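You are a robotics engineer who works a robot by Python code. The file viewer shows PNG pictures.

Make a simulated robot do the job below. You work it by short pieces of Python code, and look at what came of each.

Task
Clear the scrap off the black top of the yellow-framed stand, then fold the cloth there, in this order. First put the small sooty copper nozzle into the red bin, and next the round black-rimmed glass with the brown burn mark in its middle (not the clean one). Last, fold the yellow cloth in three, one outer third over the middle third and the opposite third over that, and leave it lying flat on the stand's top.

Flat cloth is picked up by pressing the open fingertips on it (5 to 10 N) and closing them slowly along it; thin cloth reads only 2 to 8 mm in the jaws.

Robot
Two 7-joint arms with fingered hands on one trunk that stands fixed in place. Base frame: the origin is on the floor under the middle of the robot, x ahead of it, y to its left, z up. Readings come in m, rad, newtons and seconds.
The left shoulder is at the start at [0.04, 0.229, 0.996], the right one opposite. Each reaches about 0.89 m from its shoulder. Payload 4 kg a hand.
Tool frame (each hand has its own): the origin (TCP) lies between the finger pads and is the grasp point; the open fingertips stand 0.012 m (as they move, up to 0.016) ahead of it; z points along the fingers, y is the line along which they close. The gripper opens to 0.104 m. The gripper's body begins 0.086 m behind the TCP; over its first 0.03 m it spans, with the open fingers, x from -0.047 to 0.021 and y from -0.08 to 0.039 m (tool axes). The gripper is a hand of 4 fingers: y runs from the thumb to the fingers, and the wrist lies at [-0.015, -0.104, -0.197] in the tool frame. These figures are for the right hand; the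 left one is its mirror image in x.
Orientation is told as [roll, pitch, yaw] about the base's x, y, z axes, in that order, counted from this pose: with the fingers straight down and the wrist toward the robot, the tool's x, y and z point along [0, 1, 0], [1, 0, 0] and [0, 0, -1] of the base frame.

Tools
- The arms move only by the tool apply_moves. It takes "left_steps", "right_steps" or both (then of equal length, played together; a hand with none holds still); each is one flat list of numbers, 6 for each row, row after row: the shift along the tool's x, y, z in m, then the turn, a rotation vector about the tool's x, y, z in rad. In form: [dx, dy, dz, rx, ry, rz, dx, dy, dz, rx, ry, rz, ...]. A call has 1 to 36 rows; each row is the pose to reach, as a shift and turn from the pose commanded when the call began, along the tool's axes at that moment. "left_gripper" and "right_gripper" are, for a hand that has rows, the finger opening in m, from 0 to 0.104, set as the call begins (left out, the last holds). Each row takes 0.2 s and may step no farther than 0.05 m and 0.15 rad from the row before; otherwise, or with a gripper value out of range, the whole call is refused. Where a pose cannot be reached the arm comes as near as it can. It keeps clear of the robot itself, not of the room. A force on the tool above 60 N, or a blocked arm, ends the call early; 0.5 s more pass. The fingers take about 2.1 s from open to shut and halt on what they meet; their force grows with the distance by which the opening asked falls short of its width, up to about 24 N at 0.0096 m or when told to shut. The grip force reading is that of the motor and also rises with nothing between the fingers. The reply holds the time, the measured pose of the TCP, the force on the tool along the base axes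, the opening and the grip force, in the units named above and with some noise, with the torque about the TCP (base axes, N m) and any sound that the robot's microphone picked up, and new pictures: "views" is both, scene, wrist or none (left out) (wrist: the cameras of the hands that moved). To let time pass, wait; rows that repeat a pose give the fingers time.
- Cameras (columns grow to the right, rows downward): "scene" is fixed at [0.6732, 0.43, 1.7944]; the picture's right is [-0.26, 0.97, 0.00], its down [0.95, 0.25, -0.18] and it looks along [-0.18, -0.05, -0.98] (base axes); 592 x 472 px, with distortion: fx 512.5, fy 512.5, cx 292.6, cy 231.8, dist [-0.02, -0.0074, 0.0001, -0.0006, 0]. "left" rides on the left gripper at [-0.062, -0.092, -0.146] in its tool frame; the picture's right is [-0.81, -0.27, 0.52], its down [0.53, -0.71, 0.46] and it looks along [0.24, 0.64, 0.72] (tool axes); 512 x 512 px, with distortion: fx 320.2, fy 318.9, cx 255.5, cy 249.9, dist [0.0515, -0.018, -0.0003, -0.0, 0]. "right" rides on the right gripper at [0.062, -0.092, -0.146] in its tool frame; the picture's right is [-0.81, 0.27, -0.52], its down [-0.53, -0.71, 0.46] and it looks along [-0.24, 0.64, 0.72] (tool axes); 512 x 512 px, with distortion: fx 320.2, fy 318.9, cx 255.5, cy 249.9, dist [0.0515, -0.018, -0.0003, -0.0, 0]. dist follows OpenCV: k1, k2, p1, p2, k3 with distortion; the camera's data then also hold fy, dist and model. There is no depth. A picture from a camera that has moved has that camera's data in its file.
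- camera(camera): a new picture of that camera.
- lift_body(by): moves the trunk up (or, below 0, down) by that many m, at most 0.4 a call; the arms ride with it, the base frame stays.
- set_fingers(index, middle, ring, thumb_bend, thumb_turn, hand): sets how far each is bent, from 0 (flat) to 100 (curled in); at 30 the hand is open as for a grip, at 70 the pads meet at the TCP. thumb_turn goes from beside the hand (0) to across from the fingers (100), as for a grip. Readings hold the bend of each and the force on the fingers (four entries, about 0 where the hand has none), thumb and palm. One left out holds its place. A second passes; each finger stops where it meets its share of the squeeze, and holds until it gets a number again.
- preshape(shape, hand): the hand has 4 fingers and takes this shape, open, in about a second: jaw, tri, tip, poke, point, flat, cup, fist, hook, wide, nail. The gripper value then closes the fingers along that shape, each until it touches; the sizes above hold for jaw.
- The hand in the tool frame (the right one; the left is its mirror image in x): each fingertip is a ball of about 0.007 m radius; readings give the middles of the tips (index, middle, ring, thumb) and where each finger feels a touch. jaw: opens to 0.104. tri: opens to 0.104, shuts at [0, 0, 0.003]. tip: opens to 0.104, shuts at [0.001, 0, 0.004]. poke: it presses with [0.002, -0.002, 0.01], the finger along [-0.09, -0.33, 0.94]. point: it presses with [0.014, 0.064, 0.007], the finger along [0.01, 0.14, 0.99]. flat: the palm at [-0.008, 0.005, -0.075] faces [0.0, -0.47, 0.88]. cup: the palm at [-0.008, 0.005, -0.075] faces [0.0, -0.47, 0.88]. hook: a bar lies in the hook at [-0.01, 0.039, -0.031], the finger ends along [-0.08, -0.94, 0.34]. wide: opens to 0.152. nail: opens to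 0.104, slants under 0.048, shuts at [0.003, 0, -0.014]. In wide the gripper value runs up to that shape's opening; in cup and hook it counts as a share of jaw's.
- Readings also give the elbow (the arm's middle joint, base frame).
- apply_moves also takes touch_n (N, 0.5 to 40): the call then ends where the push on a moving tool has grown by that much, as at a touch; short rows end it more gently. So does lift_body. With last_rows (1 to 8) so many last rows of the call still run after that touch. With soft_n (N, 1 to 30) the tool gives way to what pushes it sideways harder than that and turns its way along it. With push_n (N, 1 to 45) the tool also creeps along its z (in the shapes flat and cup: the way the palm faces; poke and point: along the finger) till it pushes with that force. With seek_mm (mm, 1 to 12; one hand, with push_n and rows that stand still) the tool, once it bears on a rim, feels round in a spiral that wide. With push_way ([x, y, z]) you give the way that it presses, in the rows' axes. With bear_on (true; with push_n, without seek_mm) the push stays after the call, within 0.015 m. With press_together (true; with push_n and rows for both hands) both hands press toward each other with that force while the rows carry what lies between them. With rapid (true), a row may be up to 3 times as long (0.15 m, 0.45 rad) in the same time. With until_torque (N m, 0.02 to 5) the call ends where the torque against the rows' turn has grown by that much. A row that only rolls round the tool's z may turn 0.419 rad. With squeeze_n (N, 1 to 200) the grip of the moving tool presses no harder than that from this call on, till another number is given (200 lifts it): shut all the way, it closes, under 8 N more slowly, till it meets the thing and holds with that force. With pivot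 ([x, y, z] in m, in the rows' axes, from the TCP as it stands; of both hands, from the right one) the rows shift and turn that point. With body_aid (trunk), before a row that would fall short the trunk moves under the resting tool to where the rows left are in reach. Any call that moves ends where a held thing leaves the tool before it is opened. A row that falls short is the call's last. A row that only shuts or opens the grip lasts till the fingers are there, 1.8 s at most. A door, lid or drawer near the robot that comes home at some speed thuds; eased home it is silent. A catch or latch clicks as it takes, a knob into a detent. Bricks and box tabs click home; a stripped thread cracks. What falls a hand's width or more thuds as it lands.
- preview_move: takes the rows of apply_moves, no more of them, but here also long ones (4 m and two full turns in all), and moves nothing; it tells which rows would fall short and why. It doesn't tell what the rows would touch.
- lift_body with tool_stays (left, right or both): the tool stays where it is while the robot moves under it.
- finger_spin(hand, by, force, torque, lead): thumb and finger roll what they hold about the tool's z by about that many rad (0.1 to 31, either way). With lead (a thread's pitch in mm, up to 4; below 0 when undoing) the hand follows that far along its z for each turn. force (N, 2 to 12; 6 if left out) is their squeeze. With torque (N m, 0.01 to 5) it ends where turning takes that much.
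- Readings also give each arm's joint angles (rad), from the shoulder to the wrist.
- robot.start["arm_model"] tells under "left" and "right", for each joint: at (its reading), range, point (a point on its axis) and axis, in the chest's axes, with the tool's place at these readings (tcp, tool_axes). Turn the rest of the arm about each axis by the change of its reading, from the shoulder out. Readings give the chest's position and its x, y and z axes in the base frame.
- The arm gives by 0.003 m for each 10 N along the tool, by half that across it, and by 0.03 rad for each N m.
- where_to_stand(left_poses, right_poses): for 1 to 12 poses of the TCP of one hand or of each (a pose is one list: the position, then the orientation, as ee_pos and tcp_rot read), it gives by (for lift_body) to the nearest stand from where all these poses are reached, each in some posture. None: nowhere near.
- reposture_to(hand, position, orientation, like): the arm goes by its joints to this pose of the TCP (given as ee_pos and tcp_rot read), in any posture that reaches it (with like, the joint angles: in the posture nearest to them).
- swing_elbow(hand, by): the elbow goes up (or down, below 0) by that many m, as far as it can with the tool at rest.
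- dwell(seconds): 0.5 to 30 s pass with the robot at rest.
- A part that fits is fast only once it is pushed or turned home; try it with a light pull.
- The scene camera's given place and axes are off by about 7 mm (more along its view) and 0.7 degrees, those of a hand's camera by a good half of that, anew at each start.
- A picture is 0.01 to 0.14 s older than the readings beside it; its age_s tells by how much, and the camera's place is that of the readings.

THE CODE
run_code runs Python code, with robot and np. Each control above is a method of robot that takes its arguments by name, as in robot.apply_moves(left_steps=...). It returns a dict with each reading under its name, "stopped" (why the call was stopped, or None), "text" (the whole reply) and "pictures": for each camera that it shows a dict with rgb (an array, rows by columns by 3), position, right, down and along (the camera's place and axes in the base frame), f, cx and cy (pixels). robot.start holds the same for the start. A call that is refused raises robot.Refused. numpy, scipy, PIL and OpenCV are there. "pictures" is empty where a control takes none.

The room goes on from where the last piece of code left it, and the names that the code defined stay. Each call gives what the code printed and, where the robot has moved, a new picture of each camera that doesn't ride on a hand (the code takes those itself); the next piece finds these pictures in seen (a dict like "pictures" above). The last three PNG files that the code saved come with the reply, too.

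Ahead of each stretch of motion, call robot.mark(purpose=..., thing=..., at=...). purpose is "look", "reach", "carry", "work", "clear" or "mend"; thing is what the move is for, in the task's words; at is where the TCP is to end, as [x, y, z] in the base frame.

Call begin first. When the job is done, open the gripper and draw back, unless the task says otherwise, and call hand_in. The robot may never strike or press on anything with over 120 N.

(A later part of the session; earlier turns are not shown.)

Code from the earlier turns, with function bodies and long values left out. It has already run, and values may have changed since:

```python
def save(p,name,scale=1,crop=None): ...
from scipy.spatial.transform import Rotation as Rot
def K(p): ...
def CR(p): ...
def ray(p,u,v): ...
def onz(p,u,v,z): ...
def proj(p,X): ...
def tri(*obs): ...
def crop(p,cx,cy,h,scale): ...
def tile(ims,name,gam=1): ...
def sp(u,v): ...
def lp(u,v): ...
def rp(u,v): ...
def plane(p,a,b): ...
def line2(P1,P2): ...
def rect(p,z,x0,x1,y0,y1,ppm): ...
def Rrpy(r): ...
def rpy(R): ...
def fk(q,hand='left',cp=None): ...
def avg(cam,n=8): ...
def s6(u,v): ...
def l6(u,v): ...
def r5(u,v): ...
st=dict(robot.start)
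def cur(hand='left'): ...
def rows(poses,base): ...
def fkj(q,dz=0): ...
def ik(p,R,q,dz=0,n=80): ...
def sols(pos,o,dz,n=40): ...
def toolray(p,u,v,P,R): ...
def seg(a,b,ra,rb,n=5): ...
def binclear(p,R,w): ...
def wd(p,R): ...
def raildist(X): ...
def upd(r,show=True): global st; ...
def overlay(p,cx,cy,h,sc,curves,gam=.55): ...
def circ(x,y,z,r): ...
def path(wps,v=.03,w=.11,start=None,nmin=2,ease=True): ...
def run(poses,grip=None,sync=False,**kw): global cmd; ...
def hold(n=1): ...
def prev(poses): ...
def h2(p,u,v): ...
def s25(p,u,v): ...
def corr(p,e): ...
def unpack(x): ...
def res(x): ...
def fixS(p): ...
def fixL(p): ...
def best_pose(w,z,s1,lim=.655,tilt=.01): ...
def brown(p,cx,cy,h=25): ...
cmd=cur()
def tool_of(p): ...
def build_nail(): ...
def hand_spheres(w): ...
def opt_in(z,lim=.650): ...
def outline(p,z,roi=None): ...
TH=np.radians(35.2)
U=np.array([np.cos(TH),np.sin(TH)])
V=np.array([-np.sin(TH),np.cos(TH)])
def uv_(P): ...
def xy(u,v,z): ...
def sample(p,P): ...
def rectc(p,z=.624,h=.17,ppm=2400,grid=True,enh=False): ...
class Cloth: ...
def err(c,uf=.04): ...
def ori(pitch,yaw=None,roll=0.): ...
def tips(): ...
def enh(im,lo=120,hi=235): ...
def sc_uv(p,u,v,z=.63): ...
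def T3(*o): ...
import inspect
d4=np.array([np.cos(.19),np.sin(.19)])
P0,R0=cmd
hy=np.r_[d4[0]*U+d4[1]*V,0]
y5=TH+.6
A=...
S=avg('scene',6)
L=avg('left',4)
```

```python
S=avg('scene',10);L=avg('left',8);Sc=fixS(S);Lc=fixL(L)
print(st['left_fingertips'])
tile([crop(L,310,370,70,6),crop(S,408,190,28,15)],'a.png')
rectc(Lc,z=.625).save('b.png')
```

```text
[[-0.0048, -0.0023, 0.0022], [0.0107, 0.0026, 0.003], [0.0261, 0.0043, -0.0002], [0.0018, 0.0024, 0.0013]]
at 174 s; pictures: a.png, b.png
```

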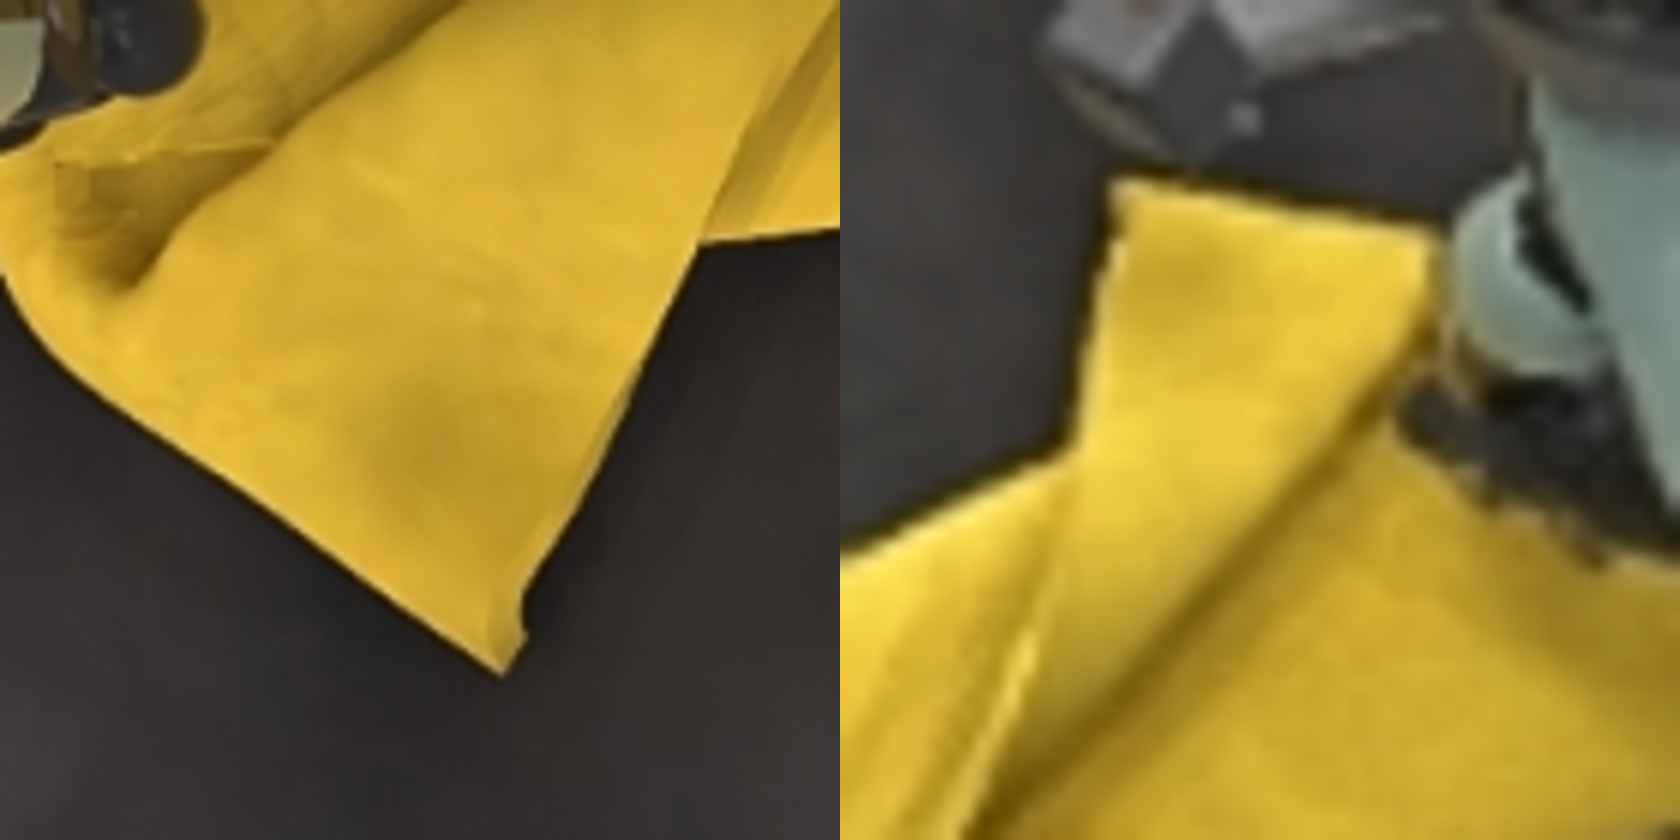

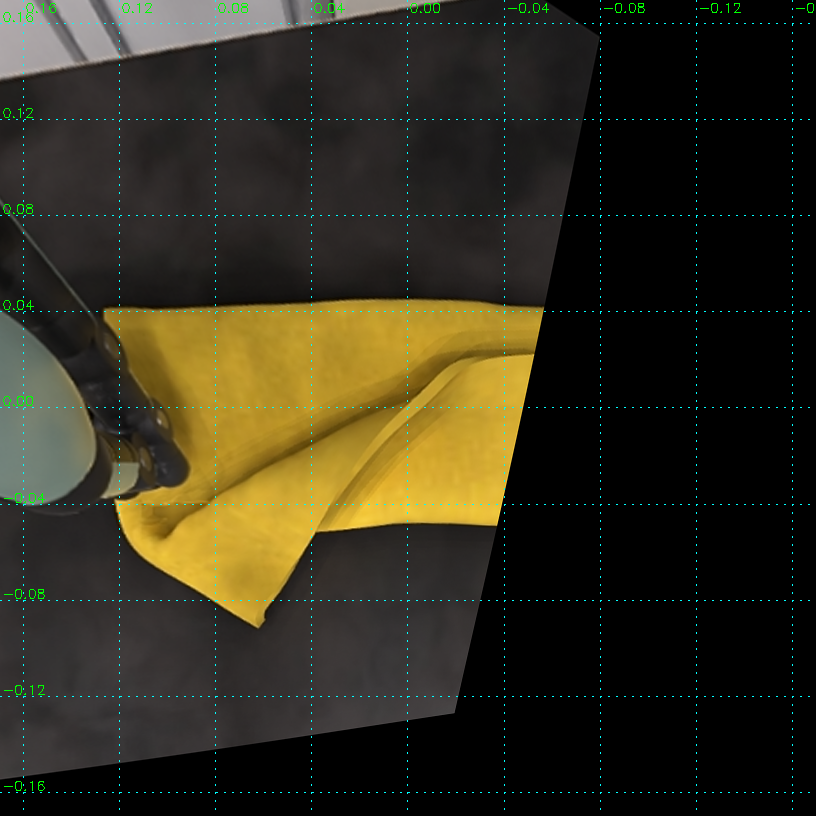

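```python
print('tip',T3((Lc,240+503/6-.5,300+672/6-.5),(Sc,380+(1112-840)/15-.5,162+178/15-.5)))
print('tip b',T3((Lc,240+525/6-.5,300+638/6-.5),(Sc,380+(1112-840)/15-.5,162+178/15-.5)))
for z in(.622,.626,.63):print(z,uv_(onz(Lc,240+503/6-.5,300+672/6-.5,z)),uv_(onz(Lc,240+525/6-.5,300+638/6-.5,z)),uv_(onz(Sc,380+(1112-840)/15-.5,162+178/15-.5,z)))
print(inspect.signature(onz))
```

```text
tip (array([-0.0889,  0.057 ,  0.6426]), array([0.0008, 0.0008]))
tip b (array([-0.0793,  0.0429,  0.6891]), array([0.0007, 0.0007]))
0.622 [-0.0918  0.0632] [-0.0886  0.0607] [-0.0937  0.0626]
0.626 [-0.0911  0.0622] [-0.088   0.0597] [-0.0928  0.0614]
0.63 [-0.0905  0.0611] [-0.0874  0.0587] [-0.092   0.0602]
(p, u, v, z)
at 174 s; pictures: none, as the robot has not moved
```

```python
a4=.26;y4=TH+a4;d4=np.array([np.cos(a4),np.sin(a4)]);g0=np.array([-.0785,.061])
o4=ori(-.035,y4,.07)
robot.mark(purpose='mend',thing='yellow cloth',at=list(xy(*g0,.634)))
B=path([(xy(-.068,.066,.664),ori(.02,y4+.03,.055)),(xy(*g0,.646),o4)],v=.016,w=.09)
run(B,grip=.029,squeeze_n=200);tips()
r=run([(xy(*g0,z),Rrpy(o4)) for z in(.641,.637,.634,.632,.630,.628)],touch_n=4,sync=True)
run(hold(3),push_n=8,sync=True)
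tips()
S=avg('scene',4);L=avg('left',4);save(L,'b.png',2);rectc(fixS(S),z=.63).save('a.png')
```

```text
t 175.9 stop None pos [0.2818, 0.5841, 0.6436] [0.067, -0.037, 0.873] F [-0.2, -0.5, -0.2] w 0.0294 gf 0.0 [0.0, 0.0, 0.0, 0.1, 0.1, 0.1] q [-0.644, 0.754, 0.965, 2.328, 0.599, -1.63, 0.731]
   left joints allow a turn about the tool's z of [4.014, -1.047]
tips uvz [[-0.057, 0.0584, 0.6401], [-0.0604, 0.0758, 0.641], [-0.0643, 0.0921, 0.6461], [-0.0998, 0.0543, 0.6397]] tcp [-0.0785  0.0591] 0.6436
t 177.4 stop stopped in row 5 (left hand): the force on the tool changed by as much as was asked; the commanded pose now lies on the row's line, as far along as the tool got pos [0.2807, 0.5838, 0.6341] [0.066, -0.044, 0.875] F [-1.4, 0.3, 1.6] w 0.0285 gf 0.1 [0.1, 0.0, 0.0, 0.0, 0.0, 0.1] q [-0.646, 0.737, 0.942, 2.325, 0.571, -1.602, 0.731]
   left joints allow a turn about the tool's z of [4.014, -1.222]
   stopped in row 5 (left hand) the force on the tool changed by as much as was asked; the commanded pose now lies on the row's line, as far along as the tool got
t 178.2 stop None pos [0.2804, 0.584, 0.6351] [0.067, -0.039, 0.873] F [1.4, -0.5, 5.8] w 0.0296 gf 0.1 [0.0, 0.1, 0.1, 0.1, 0.0, 0.1] q [-0.646, 0.737, 0.942, 2.32, 0.576, -1.602, 0.73]
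   left_mean force [0.85, -1.03, 4.62]
   right_mean force [0.08, 0.01, -0.25]
   left joints allow a turn about the tool's z of [4.014, -1.222]
tips uvz [[-0.0577, 0.06, 0.6312], [-0.0616, 0.0765, 0.6325], [-0.0655, 0.0928, 0.6377], [-0.101, 0.0551, 0.6312]] tcp [-0.0797  0.0599] 0.6351
at 178 s; pictures: scene, b.png, a.png
```

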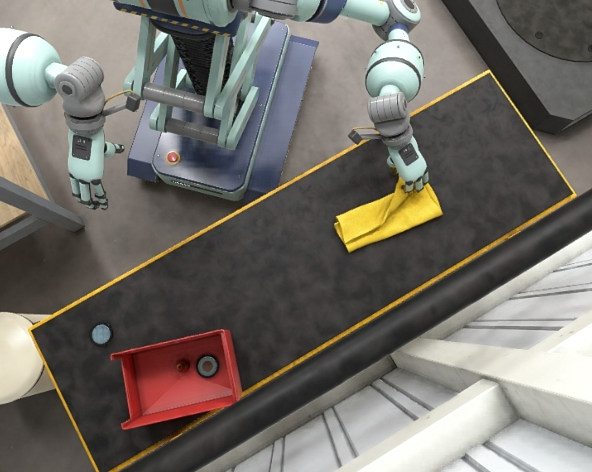

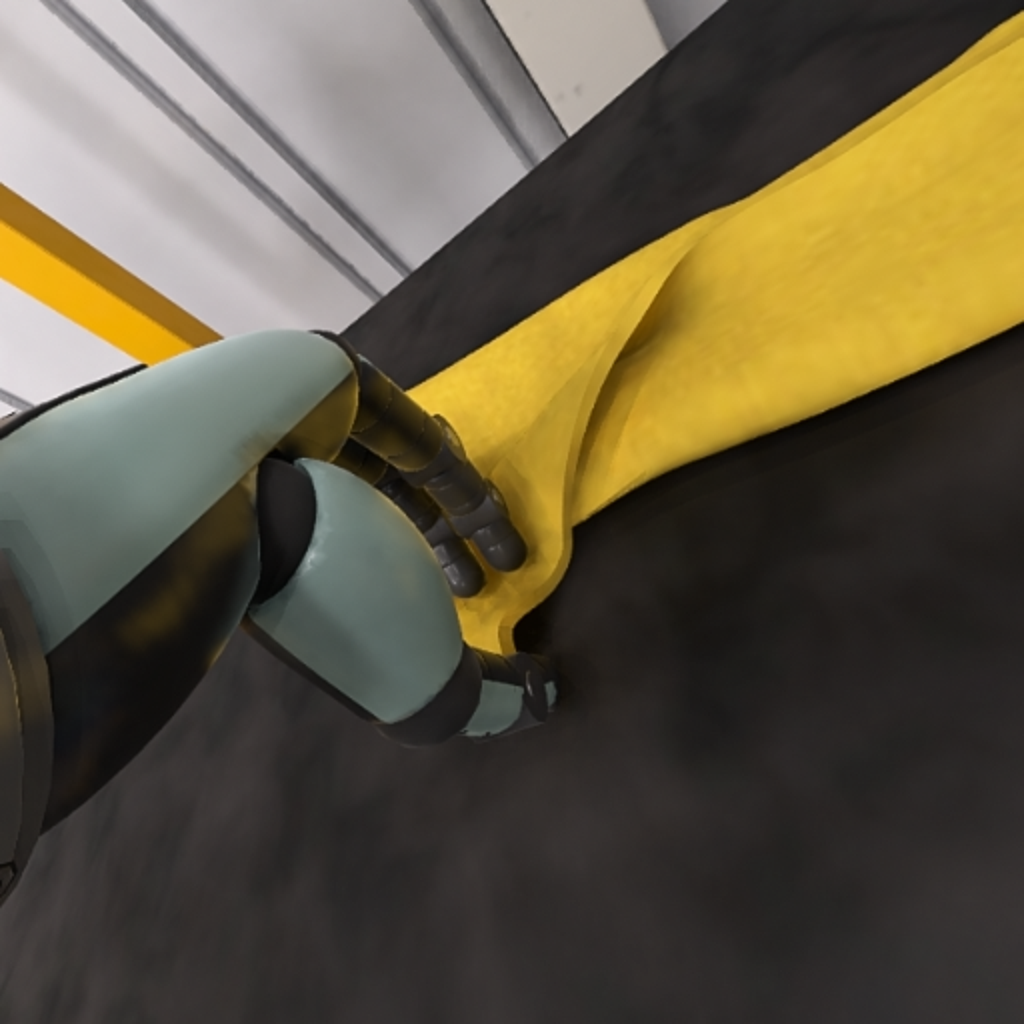

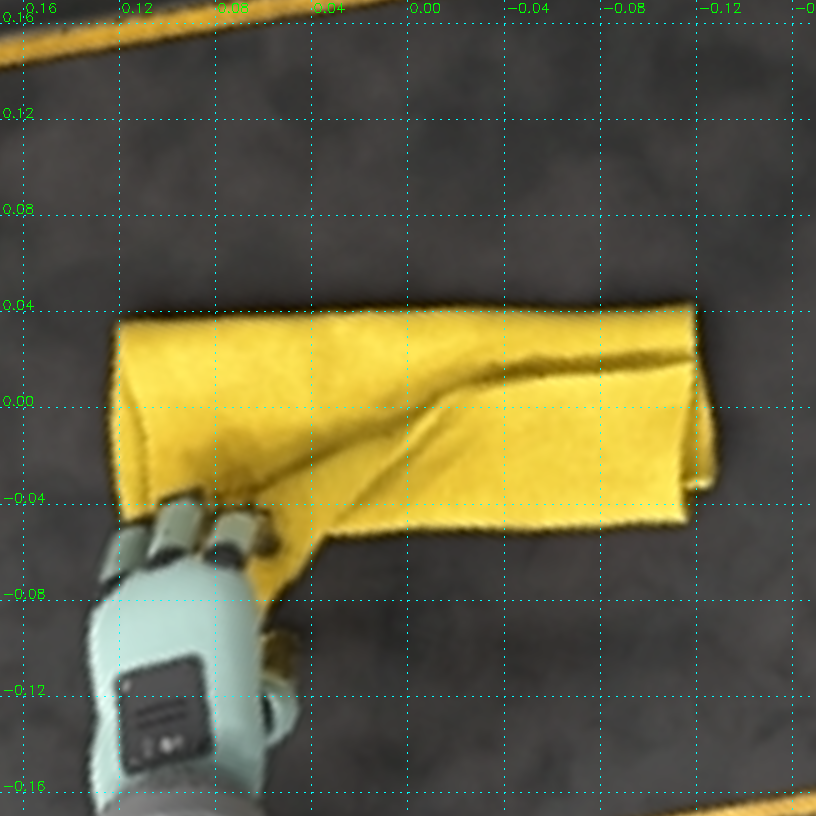

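```python
P0,R0=cmd;hy=np.r_[d4[0]*U+d4[1]*V,0];hx=np.r_[-d4[1]*U+d4[0]*V,0]
C=[(P0+hy*min(.012,.002*k)+hx*min(.0012,.0003*k),R0@Rot.from_rotvec([-.04*min(1,k/6),0,0]).as_matrix()) for k in range(1,10)]
run(C,grip=0,squeeze_n=16,push_n=8,sync=True)
tips();print(st['left_fingertips'])
S=avg('scene',4);L=avg('left',4);save(L,'b.png',2);rectc(fixS(S),z=.63).save('a.png')
```

```text
t 180.4 stop None pos [0.2885, 0.5938, 0.6332] [0.063, -0.078, 0.869] F [2.4, -2.1, 6.4] w 0.0 gf 15.9 [0.0, 0.1, 0.1, 0.0, 0.1, 0.0] q [-0.639, 0.737, 0.93, 2.3, 0.545, -1.555, 0.721]
   left_mean force [0.07, -3.03, 8.78]
   right_mean force [-0.21, 0.16, -0.12]
   left joints allow a turn about the tool's z of [4.014, -0.698]
tips uvz [[-0.0579, 0.06, 0.6297], [-0.0674, 0.0756, 0.6296], [-0.0743, 0.0904, 0.6345], [-0.0735, 0.0605, 0.6291]] tcp [-0.0674  0.0632] 0.6332
[[-0.0057, 0.0081, 0.0038], [0.0117, 0.0028, 0.0046], [0.0281, 0.0003, 0.0005], [-0.0013, -0.0069, 0.0035]]
at 181 s; pictures: scene, b.png, a.png
```

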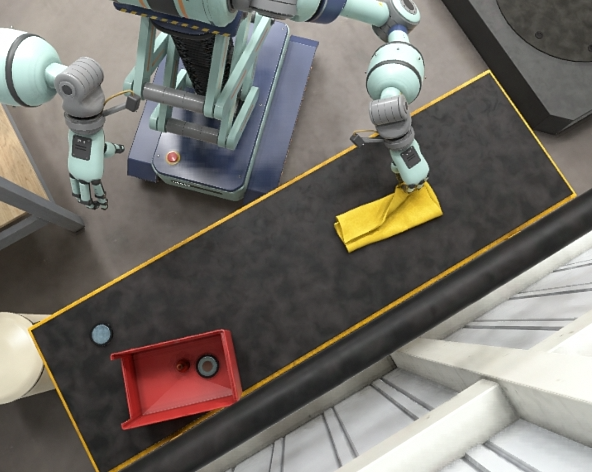

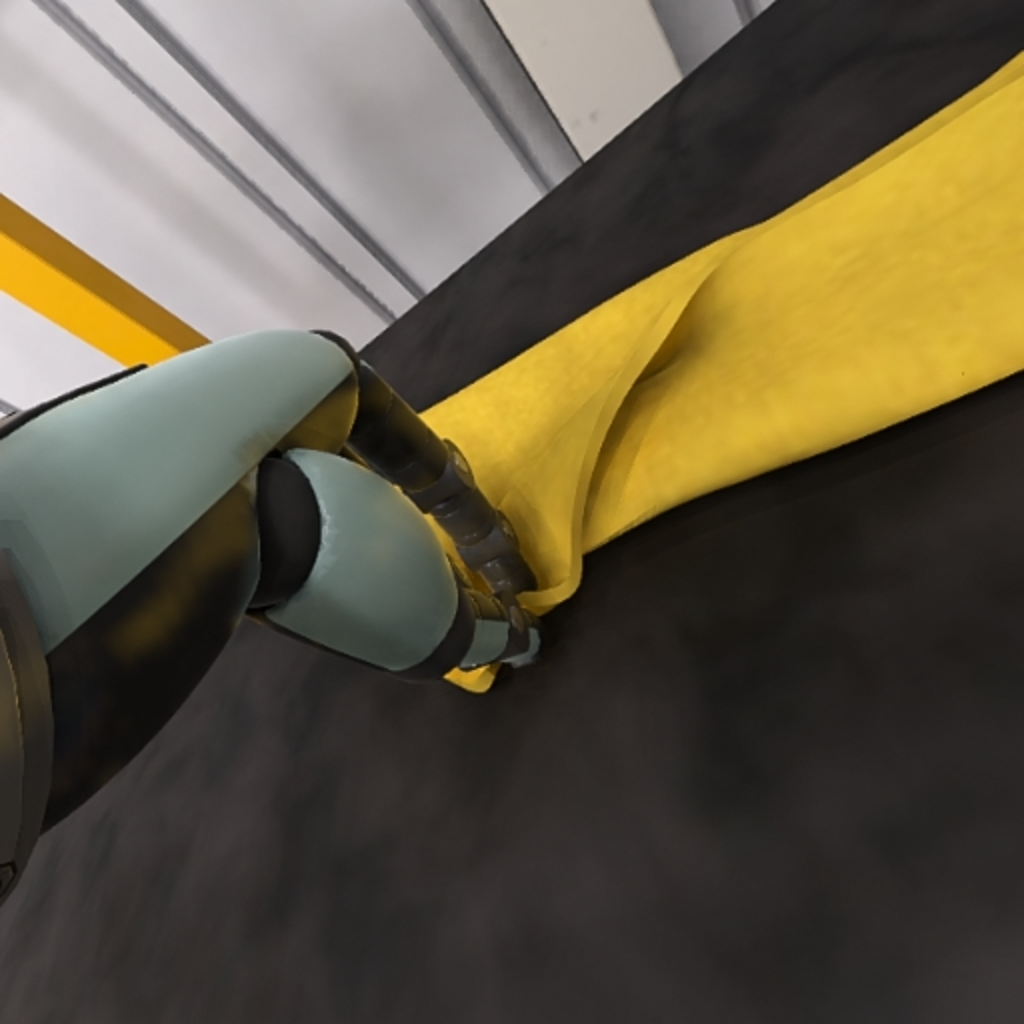

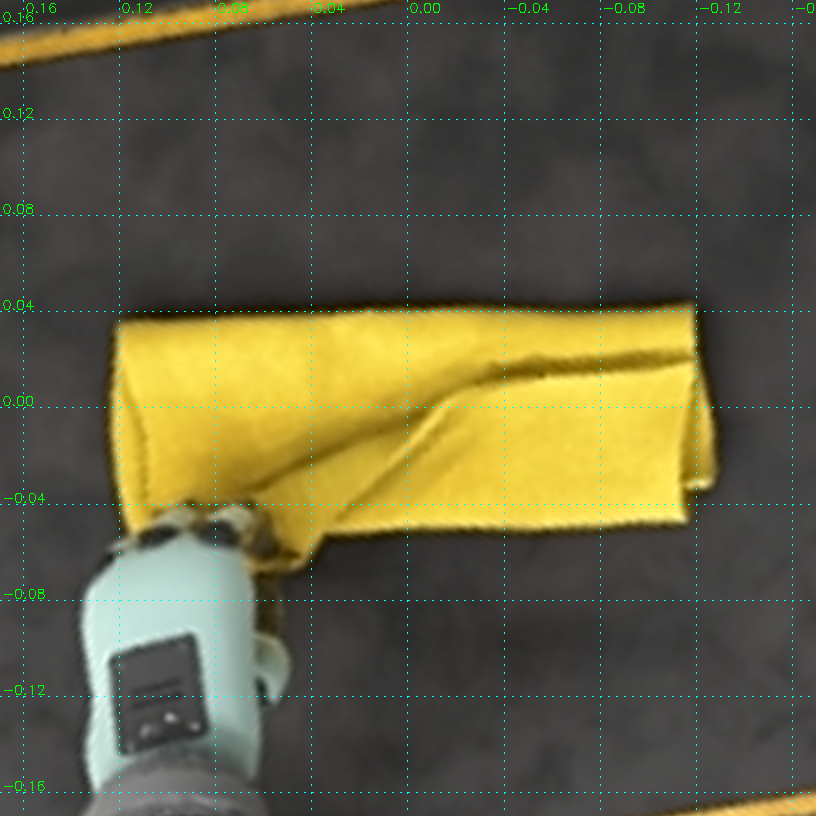

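```python
A=path([(xy(-.063,.068,.650),ori(-.02,TH+.29,.05)),(xy(-.045,.081,.668),ori(.16,TH+.40,.02)),(xy(-.018,.094,.669),ori(.38,TH+.52)),(xy(.001,.100,.656),ori(.52,y5))],v=.012,w=.07)
for p,R in A: print(uv_(p).round(4),p[2].round(4))
robot.mark(purpose='work',thing='yellow cloth',at=list(A[-1][0]))
run(A[:5]);tips();print(st['left_fingertips'])
S=avg('scene',4);L=avg('left',4);save(L,'b.png',2);rectc(fixS(S),z=.63).save('a.png')
```

```text
[-0.0661  0.0648] 0.64
[-0.0629  0.0681] 0.6502
[-0.0583  0.0721] 0.658
[-0.0522  0.0764] 0.6646
[-0.0456  0.0806] 0.6679
[-0.0389  0.0845] 0.6684
[-0.0315  0.0882] 0.6688
[-0.0238  0.0916] 0.669
[-0.0161  0.0947] 0.6688
[-0.0081  0.0975] 0.6643
[-0.0019  0.0992] 0.6588
[0.001 0.1  ] 0.656
t 182.2 stop None pos [0.295, 0.6204, 0.6668] [0.026, 0.16, 1.018] F [-0.5, -0.1, -0.5] w 0.0 gf 15.5 [0.0, 0.0, 0.0, 0.0, 0.0, 0.1] q [-0.497, 0.927, 0.974, 2.068, 0.775, -1.81, 0.78]
   left joints allow a turn about the tool's z of [2.618, -1.047]
tips uvz [[-0.0383, 0.0791, 0.6635], [-0.0502, 0.0949, 0.6615], [-0.0575, 0.1072, 0.667], [-0.0531, 0.0772, 0.6644]] tcp [-0.0467  0.0812] 0.6668
[[-0.0053, 0.0074, 0.002], [0.0138, 0.003, 0.0052], [0.0281, 0.0003, 0.0005], [-0.0013, -0.0069, 0.0035]]
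at 183 s; pictures: scene, b.png, a.png
```

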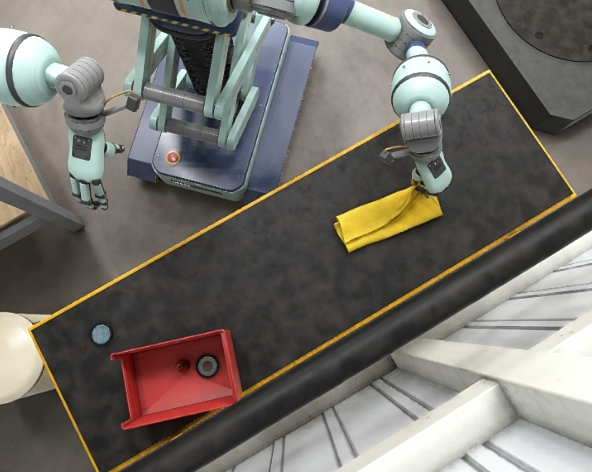

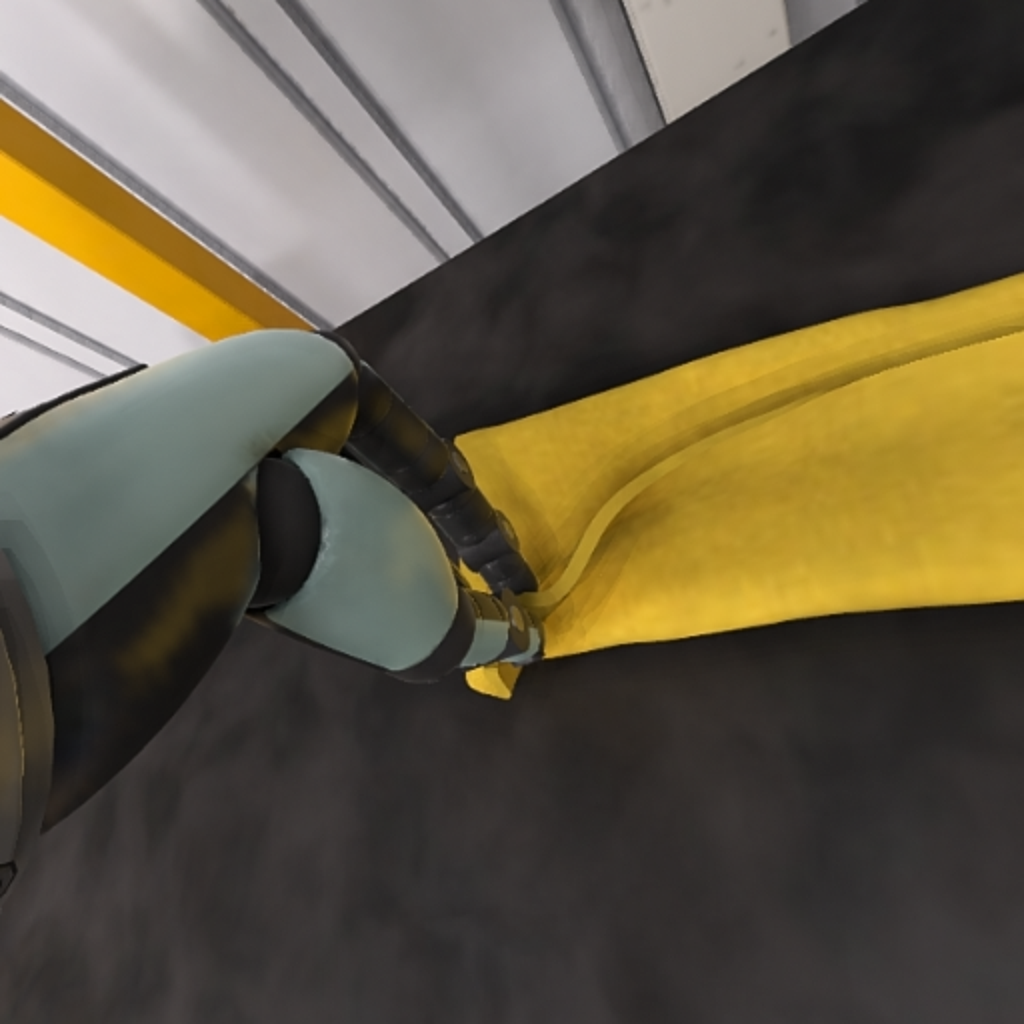

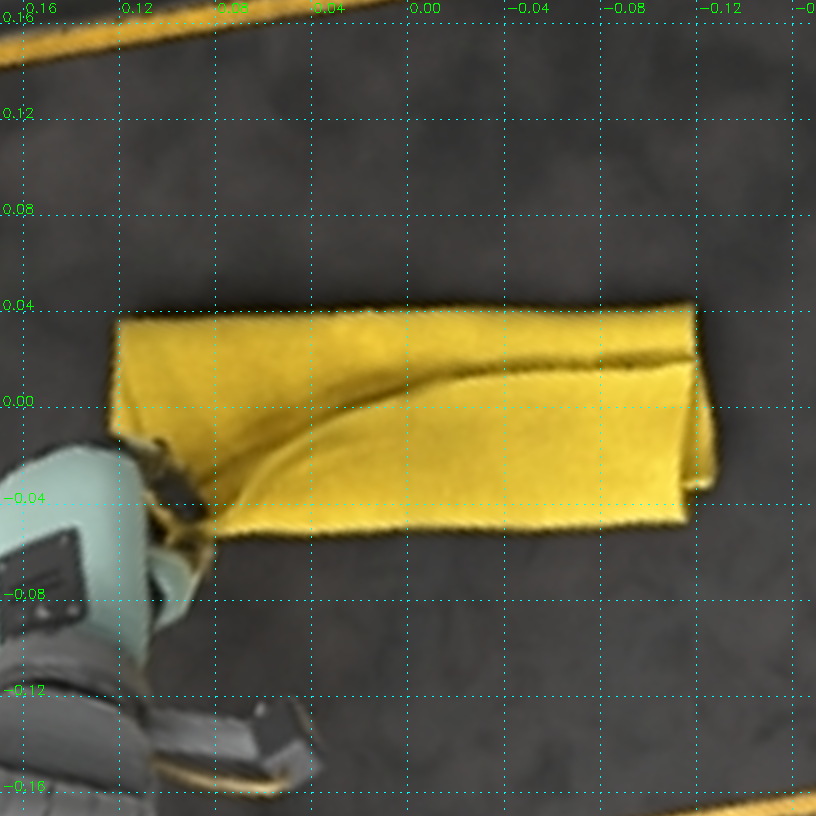

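```python
A2=path([(xy(-.020,.091,.668),ori(.36,TH+.52)),(xy(.004,.097,.656),ori(.52,y5))],v=.012,w=.07)
robot.mark(purpose='work',thing='yellow cloth',at=list(A2[-1][0]))
run(A2);tips();print(st['left_fingertips'])
S=avg('scene',6);L=avg('left',4);save(L,'b.png',2);rectc(fixS(S),z=.63).save('a.png');rectc(fixL(L),z=.63).save('c.png')
```

```text
t 185.3 stop None pos [0.3256, 0.6644, 0.6531] [0.003, 0.519, 1.224] F [0.2, 0.4, 1.1] w 0.0 gf 15.9 [0.1, 0.1, 0.1, 0.0, 0.0, 0.0] q [-0.367, 1.201, 0.749, 1.529, 1.091, -1.801, 0.89]
   left joints allow a turn about the tool's z of [1.92, -1.571]
tips uvz [[0.0111, 0.0983, 0.6477], [-0.0043, 0.1109, 0.6471], [-0.0124, 0.1226, 0.6526], [-0.002, 0.094, 0.6535]] tcp [0.0036 0.0995] 0.6531
[[-0.0053, 0.0074, 0.002], [0.0138, 0.003, 0.0052], [0.0281, 0.0003, 0.0005], [-0.0013, -0.0069, 0.0035]]
at 186 s; pictures: scene, b.png, a.png, c.png
```

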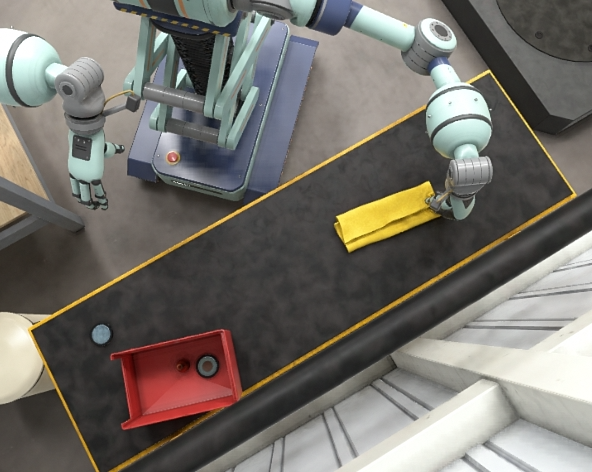

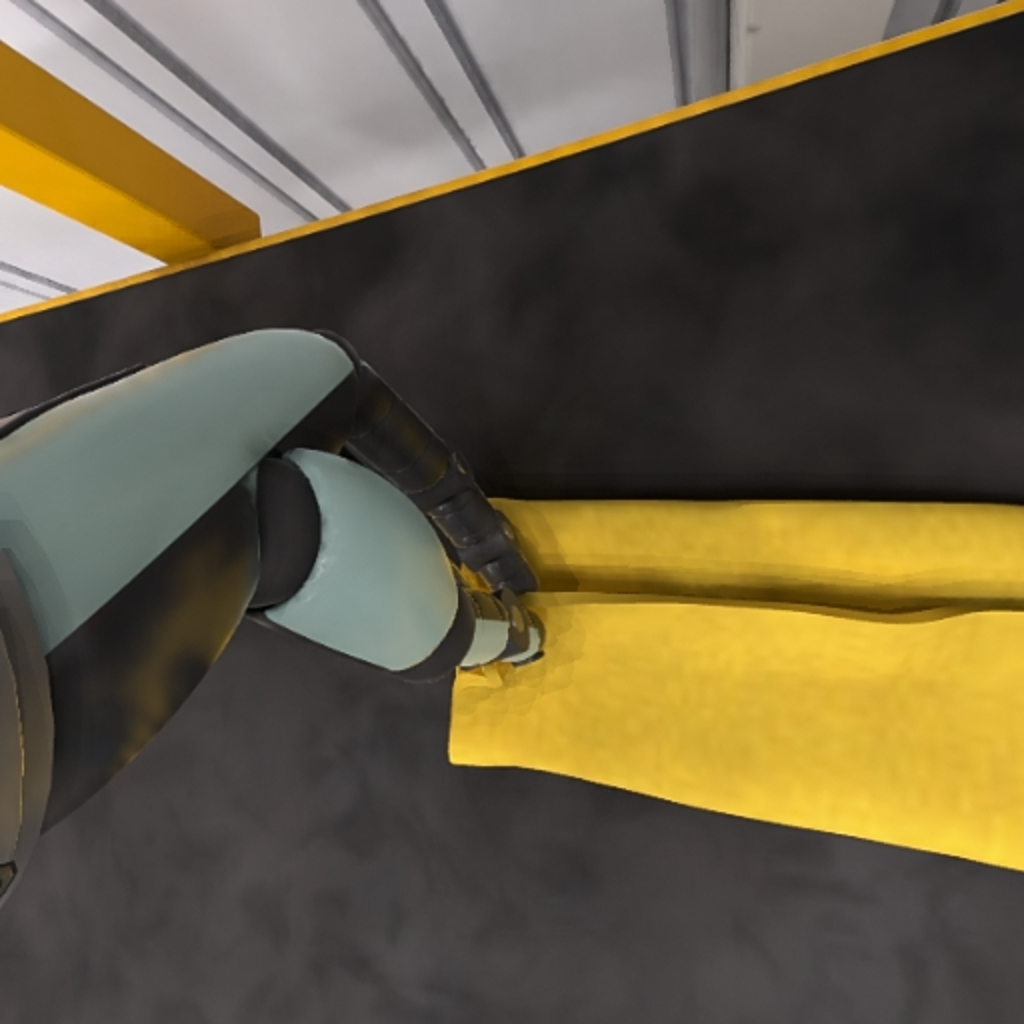

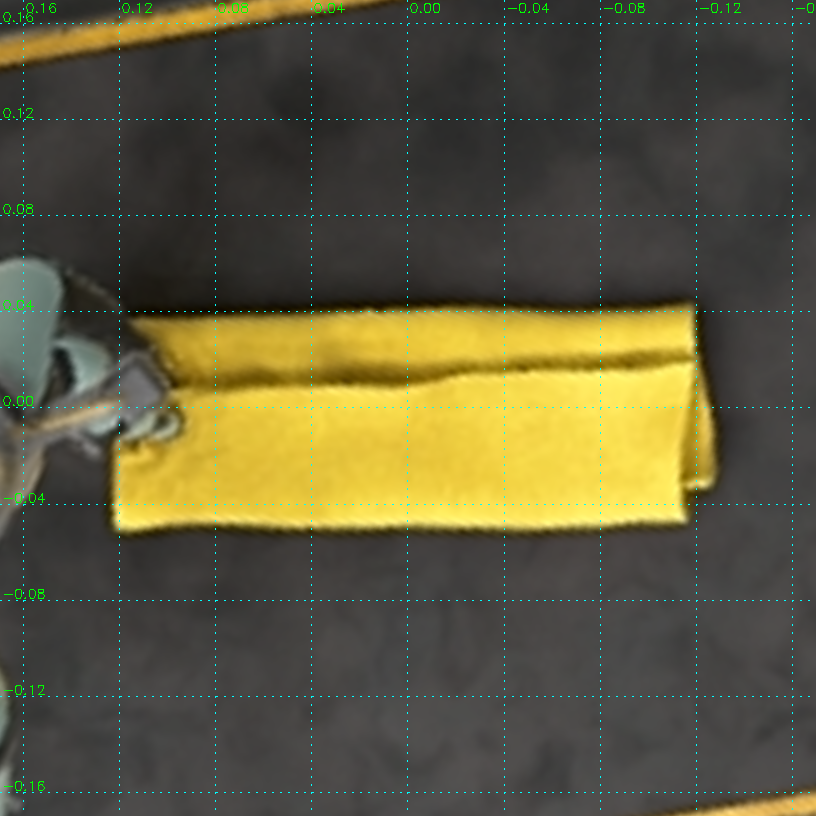

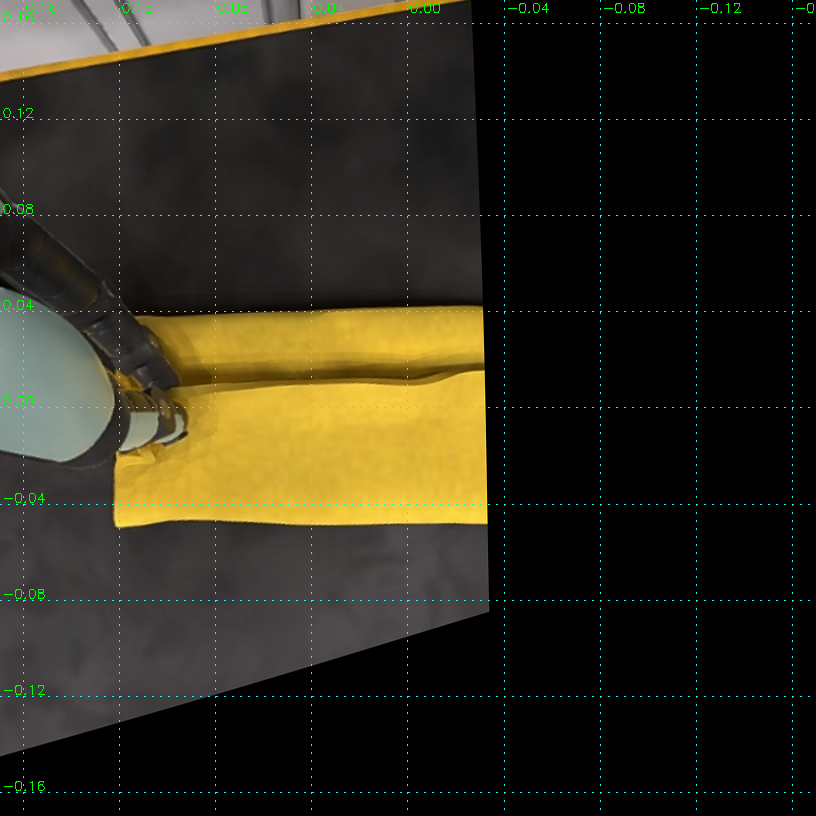

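```python
S_a=S;L_a=L
A3=path([(xy(.019,.1005,.656),ori(.52,y5))],v=.005)
print(len(A3))
robot.mark(purpose='work',thing='yellow cloth',at=list(A3[-1][0]))
run(A3);tips();print(st['left_fingertips'])
S=avg('scene',6);L=avg('left',4);save(L,'b.png',2);rectc(fixS(S),z=.63).save('a.png');rectc(fixL(L),z=.63).save('c.png')
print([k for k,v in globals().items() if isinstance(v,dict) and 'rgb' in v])
```

```text
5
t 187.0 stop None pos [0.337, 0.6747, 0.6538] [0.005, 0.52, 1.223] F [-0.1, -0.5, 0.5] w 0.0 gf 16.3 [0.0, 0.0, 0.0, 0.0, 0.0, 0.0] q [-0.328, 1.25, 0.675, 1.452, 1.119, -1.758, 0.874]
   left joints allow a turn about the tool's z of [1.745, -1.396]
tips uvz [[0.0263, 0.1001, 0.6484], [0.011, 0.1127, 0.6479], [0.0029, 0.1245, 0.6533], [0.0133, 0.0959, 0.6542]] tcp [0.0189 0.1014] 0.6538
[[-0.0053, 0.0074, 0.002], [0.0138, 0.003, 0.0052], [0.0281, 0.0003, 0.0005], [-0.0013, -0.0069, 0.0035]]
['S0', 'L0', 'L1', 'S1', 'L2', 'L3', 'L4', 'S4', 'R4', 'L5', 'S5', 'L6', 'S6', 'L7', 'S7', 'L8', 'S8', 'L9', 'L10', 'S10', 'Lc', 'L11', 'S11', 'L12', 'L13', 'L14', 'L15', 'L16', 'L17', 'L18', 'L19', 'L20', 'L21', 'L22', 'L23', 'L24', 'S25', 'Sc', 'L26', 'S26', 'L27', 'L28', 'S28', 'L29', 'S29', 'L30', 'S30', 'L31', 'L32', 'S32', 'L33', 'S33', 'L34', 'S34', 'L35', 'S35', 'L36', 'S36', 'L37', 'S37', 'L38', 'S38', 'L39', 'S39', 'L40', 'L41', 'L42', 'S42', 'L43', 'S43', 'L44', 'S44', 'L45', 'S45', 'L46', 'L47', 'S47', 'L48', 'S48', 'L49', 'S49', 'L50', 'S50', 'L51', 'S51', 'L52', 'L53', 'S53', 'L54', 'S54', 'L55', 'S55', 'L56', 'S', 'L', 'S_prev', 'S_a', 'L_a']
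at 189 s; pictures: scene, b.png, a.png, c.png
```

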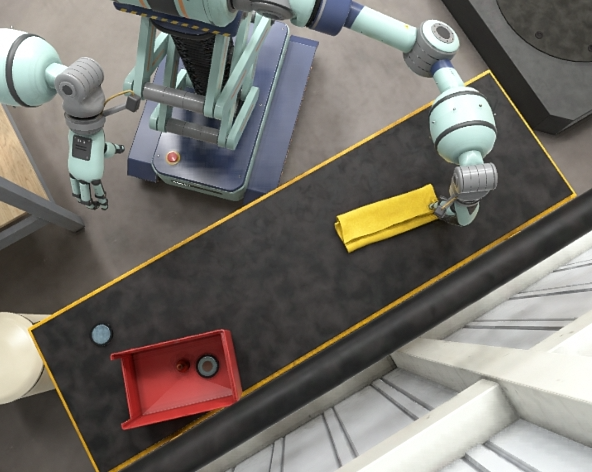

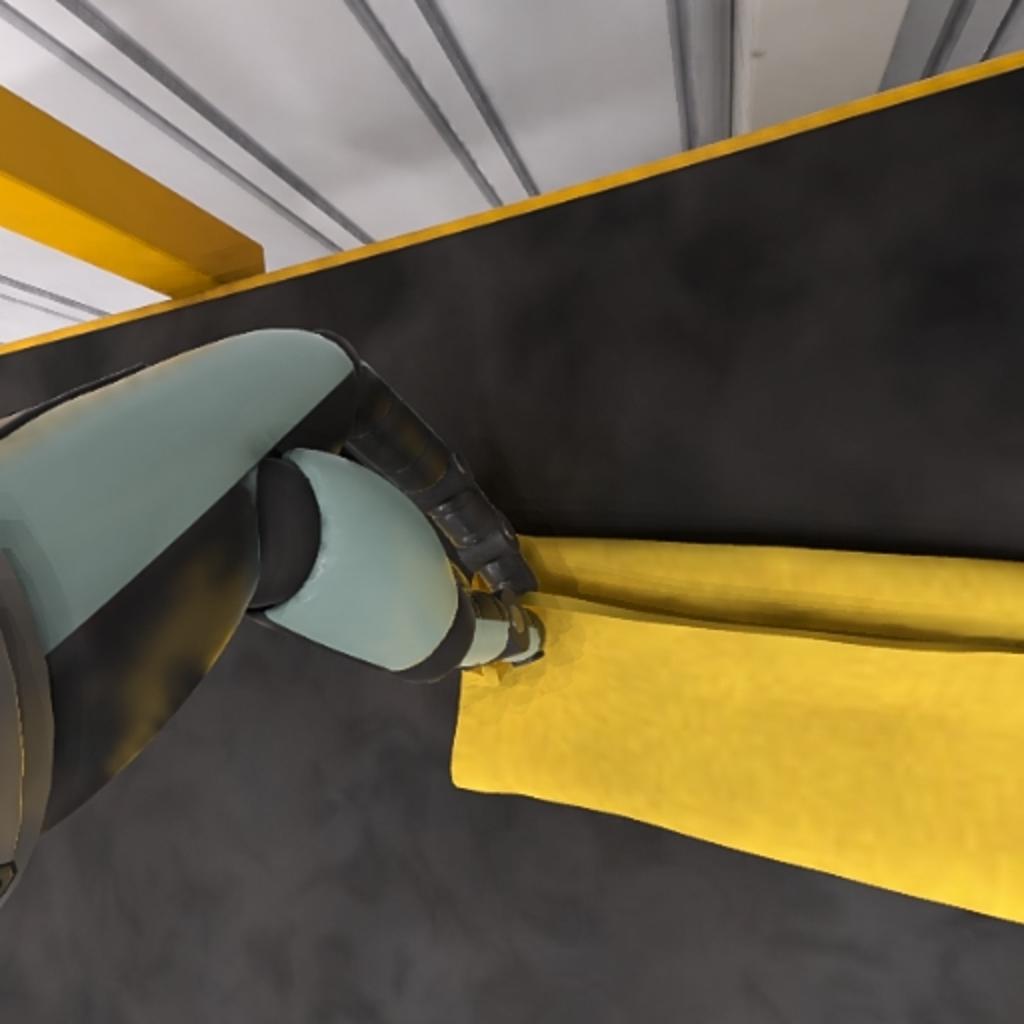

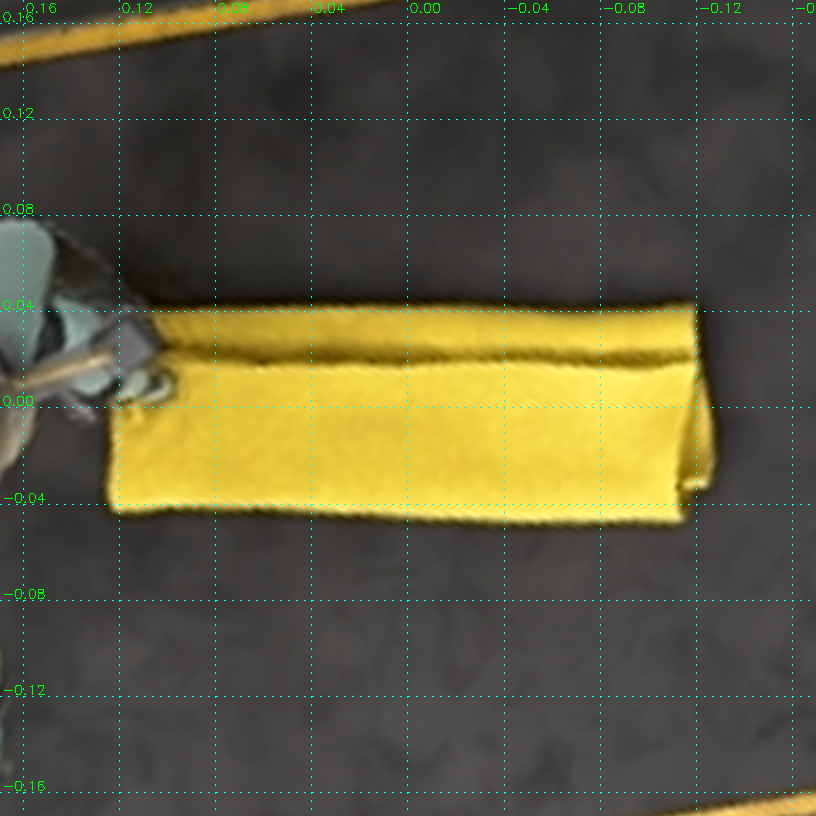

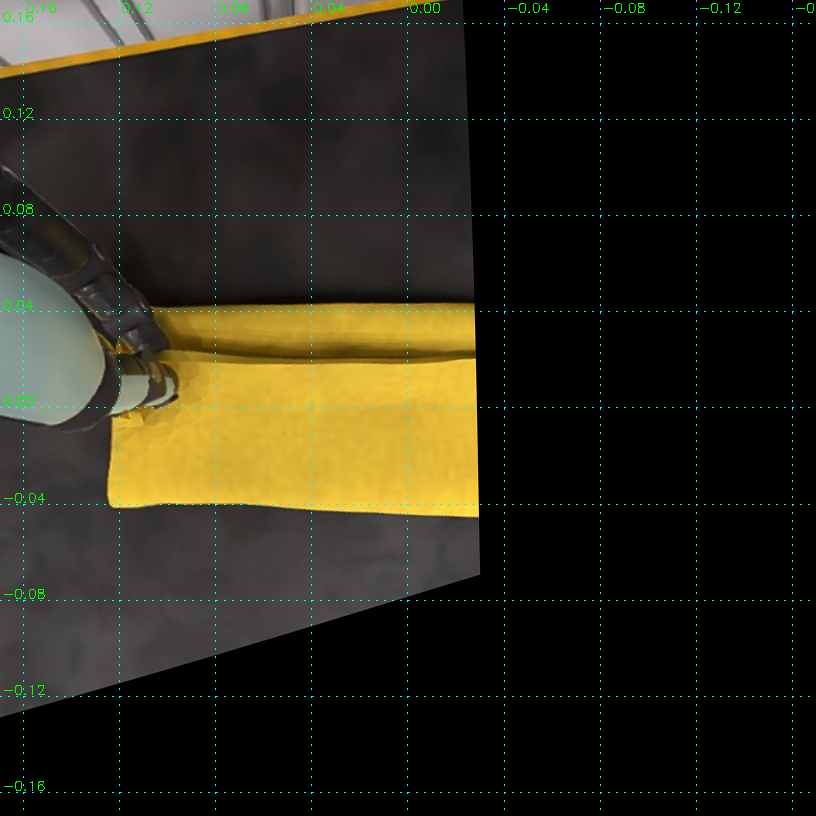

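```python
ims=[rectc(fixS(globals()[k]),z=.627,ppm=1500) for k in['S25','S42','S43','S44','S45','S47']]
tile(ims[:3],'a.png');tile(ims[3:],'b.png')
```

```text
at 189 s; pictures: a.png, b.png
```

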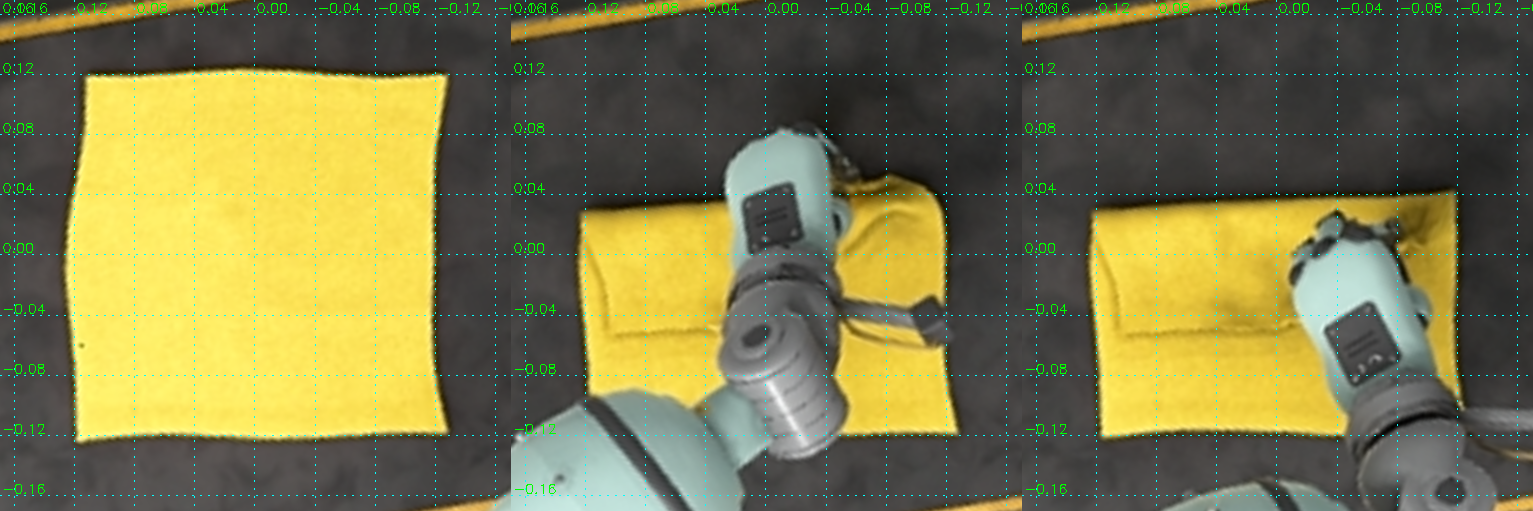

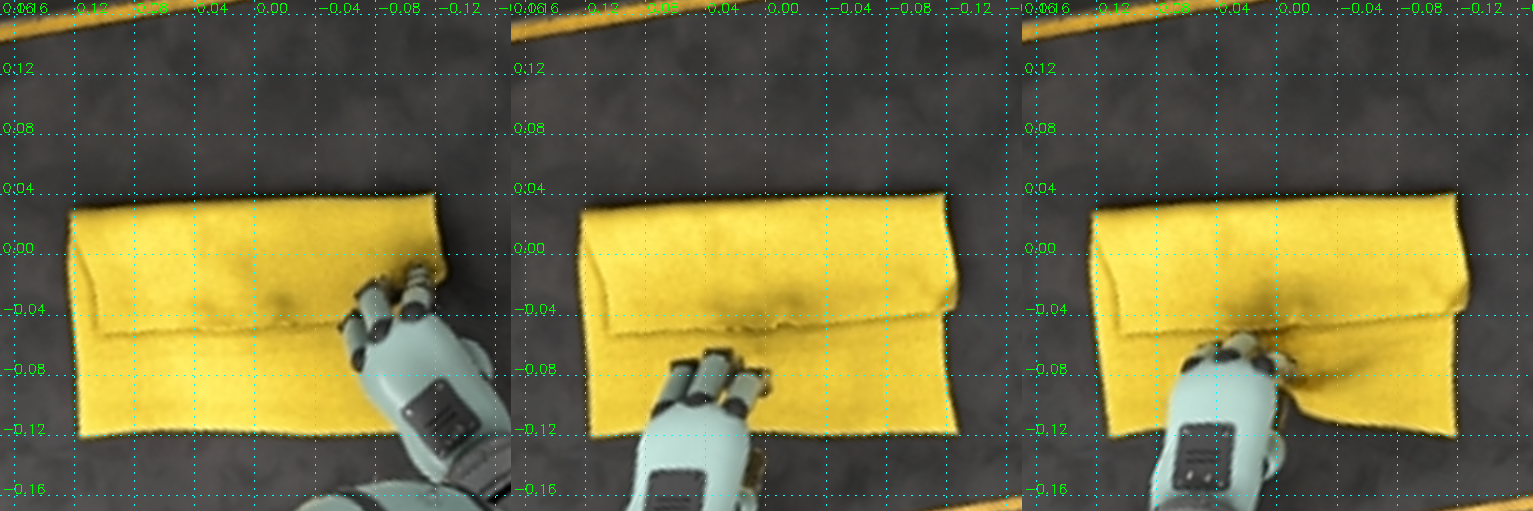

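```python
e5=np.array([.019,.1005]);d5=np.array([np.cos(.6),np.sin(.6)])
rowsR=[(0,.657,.48),(0,.660,.37),(.005,.660,.25),(.014,.658,.11),(.026,.656,0),(.038,.656,-.06),(.046,.665,-.08),(.044,.682,-.06)]
P1=[(xy(*(e5+s*d5),z),Rrpy(ori(p,y5))) for s,z,p in rowsR]
prev(P1)
```

```text
every row is in reach
at 191 s; pictures: scene
```

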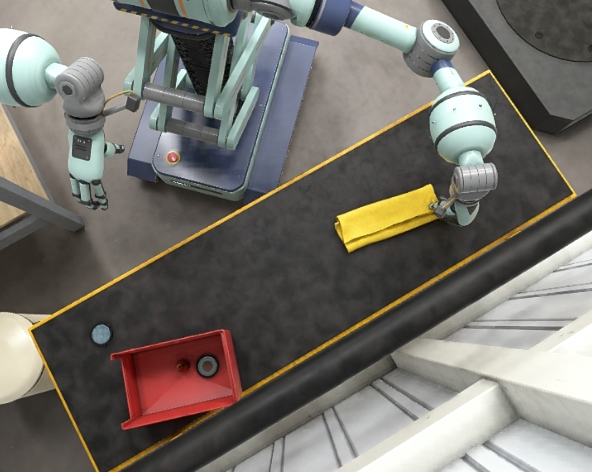

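```python
S_b=S
robot.mark(purpose='clear',thing='yellow cloth',at=list(P1[-1][0]))
run(P1,grip=.033,squeeze_n=200);tips()
S=avg('scene',8);L=avg('left',4);save(L,'b.png',2);rectc(fixS(S),z=.63).save('a.png');rectc(fixL(L),z=.63).save('c.png')
```

```text
t 192.6 stop None pos [0.3514, 0.7167, 0.679] [0.006, -0.059, 1.218] F [0.4, 0.7, 0.6] w 0.0333 gf 0.1 [0.0, 0.1, 0.0, 0.0, 0.0, 0.1] q [-0.492, 1.107, 0.845, 1.81, 0.606, -1.562, 0.983]
   left joints allow a turn about the tool's z of [2.094, -0.698]
tips uvz [[0.0776, 0.1354, 0.6762], [0.0682, 0.1503, 0.676], [0.0583, 0.1626, 0.6809], [0.0347, 0.1135, 0.6747]] tcp [0.0549 0.1274] 0.679
at 193 s; pictures: scene, b.png, a.png, c.png
```

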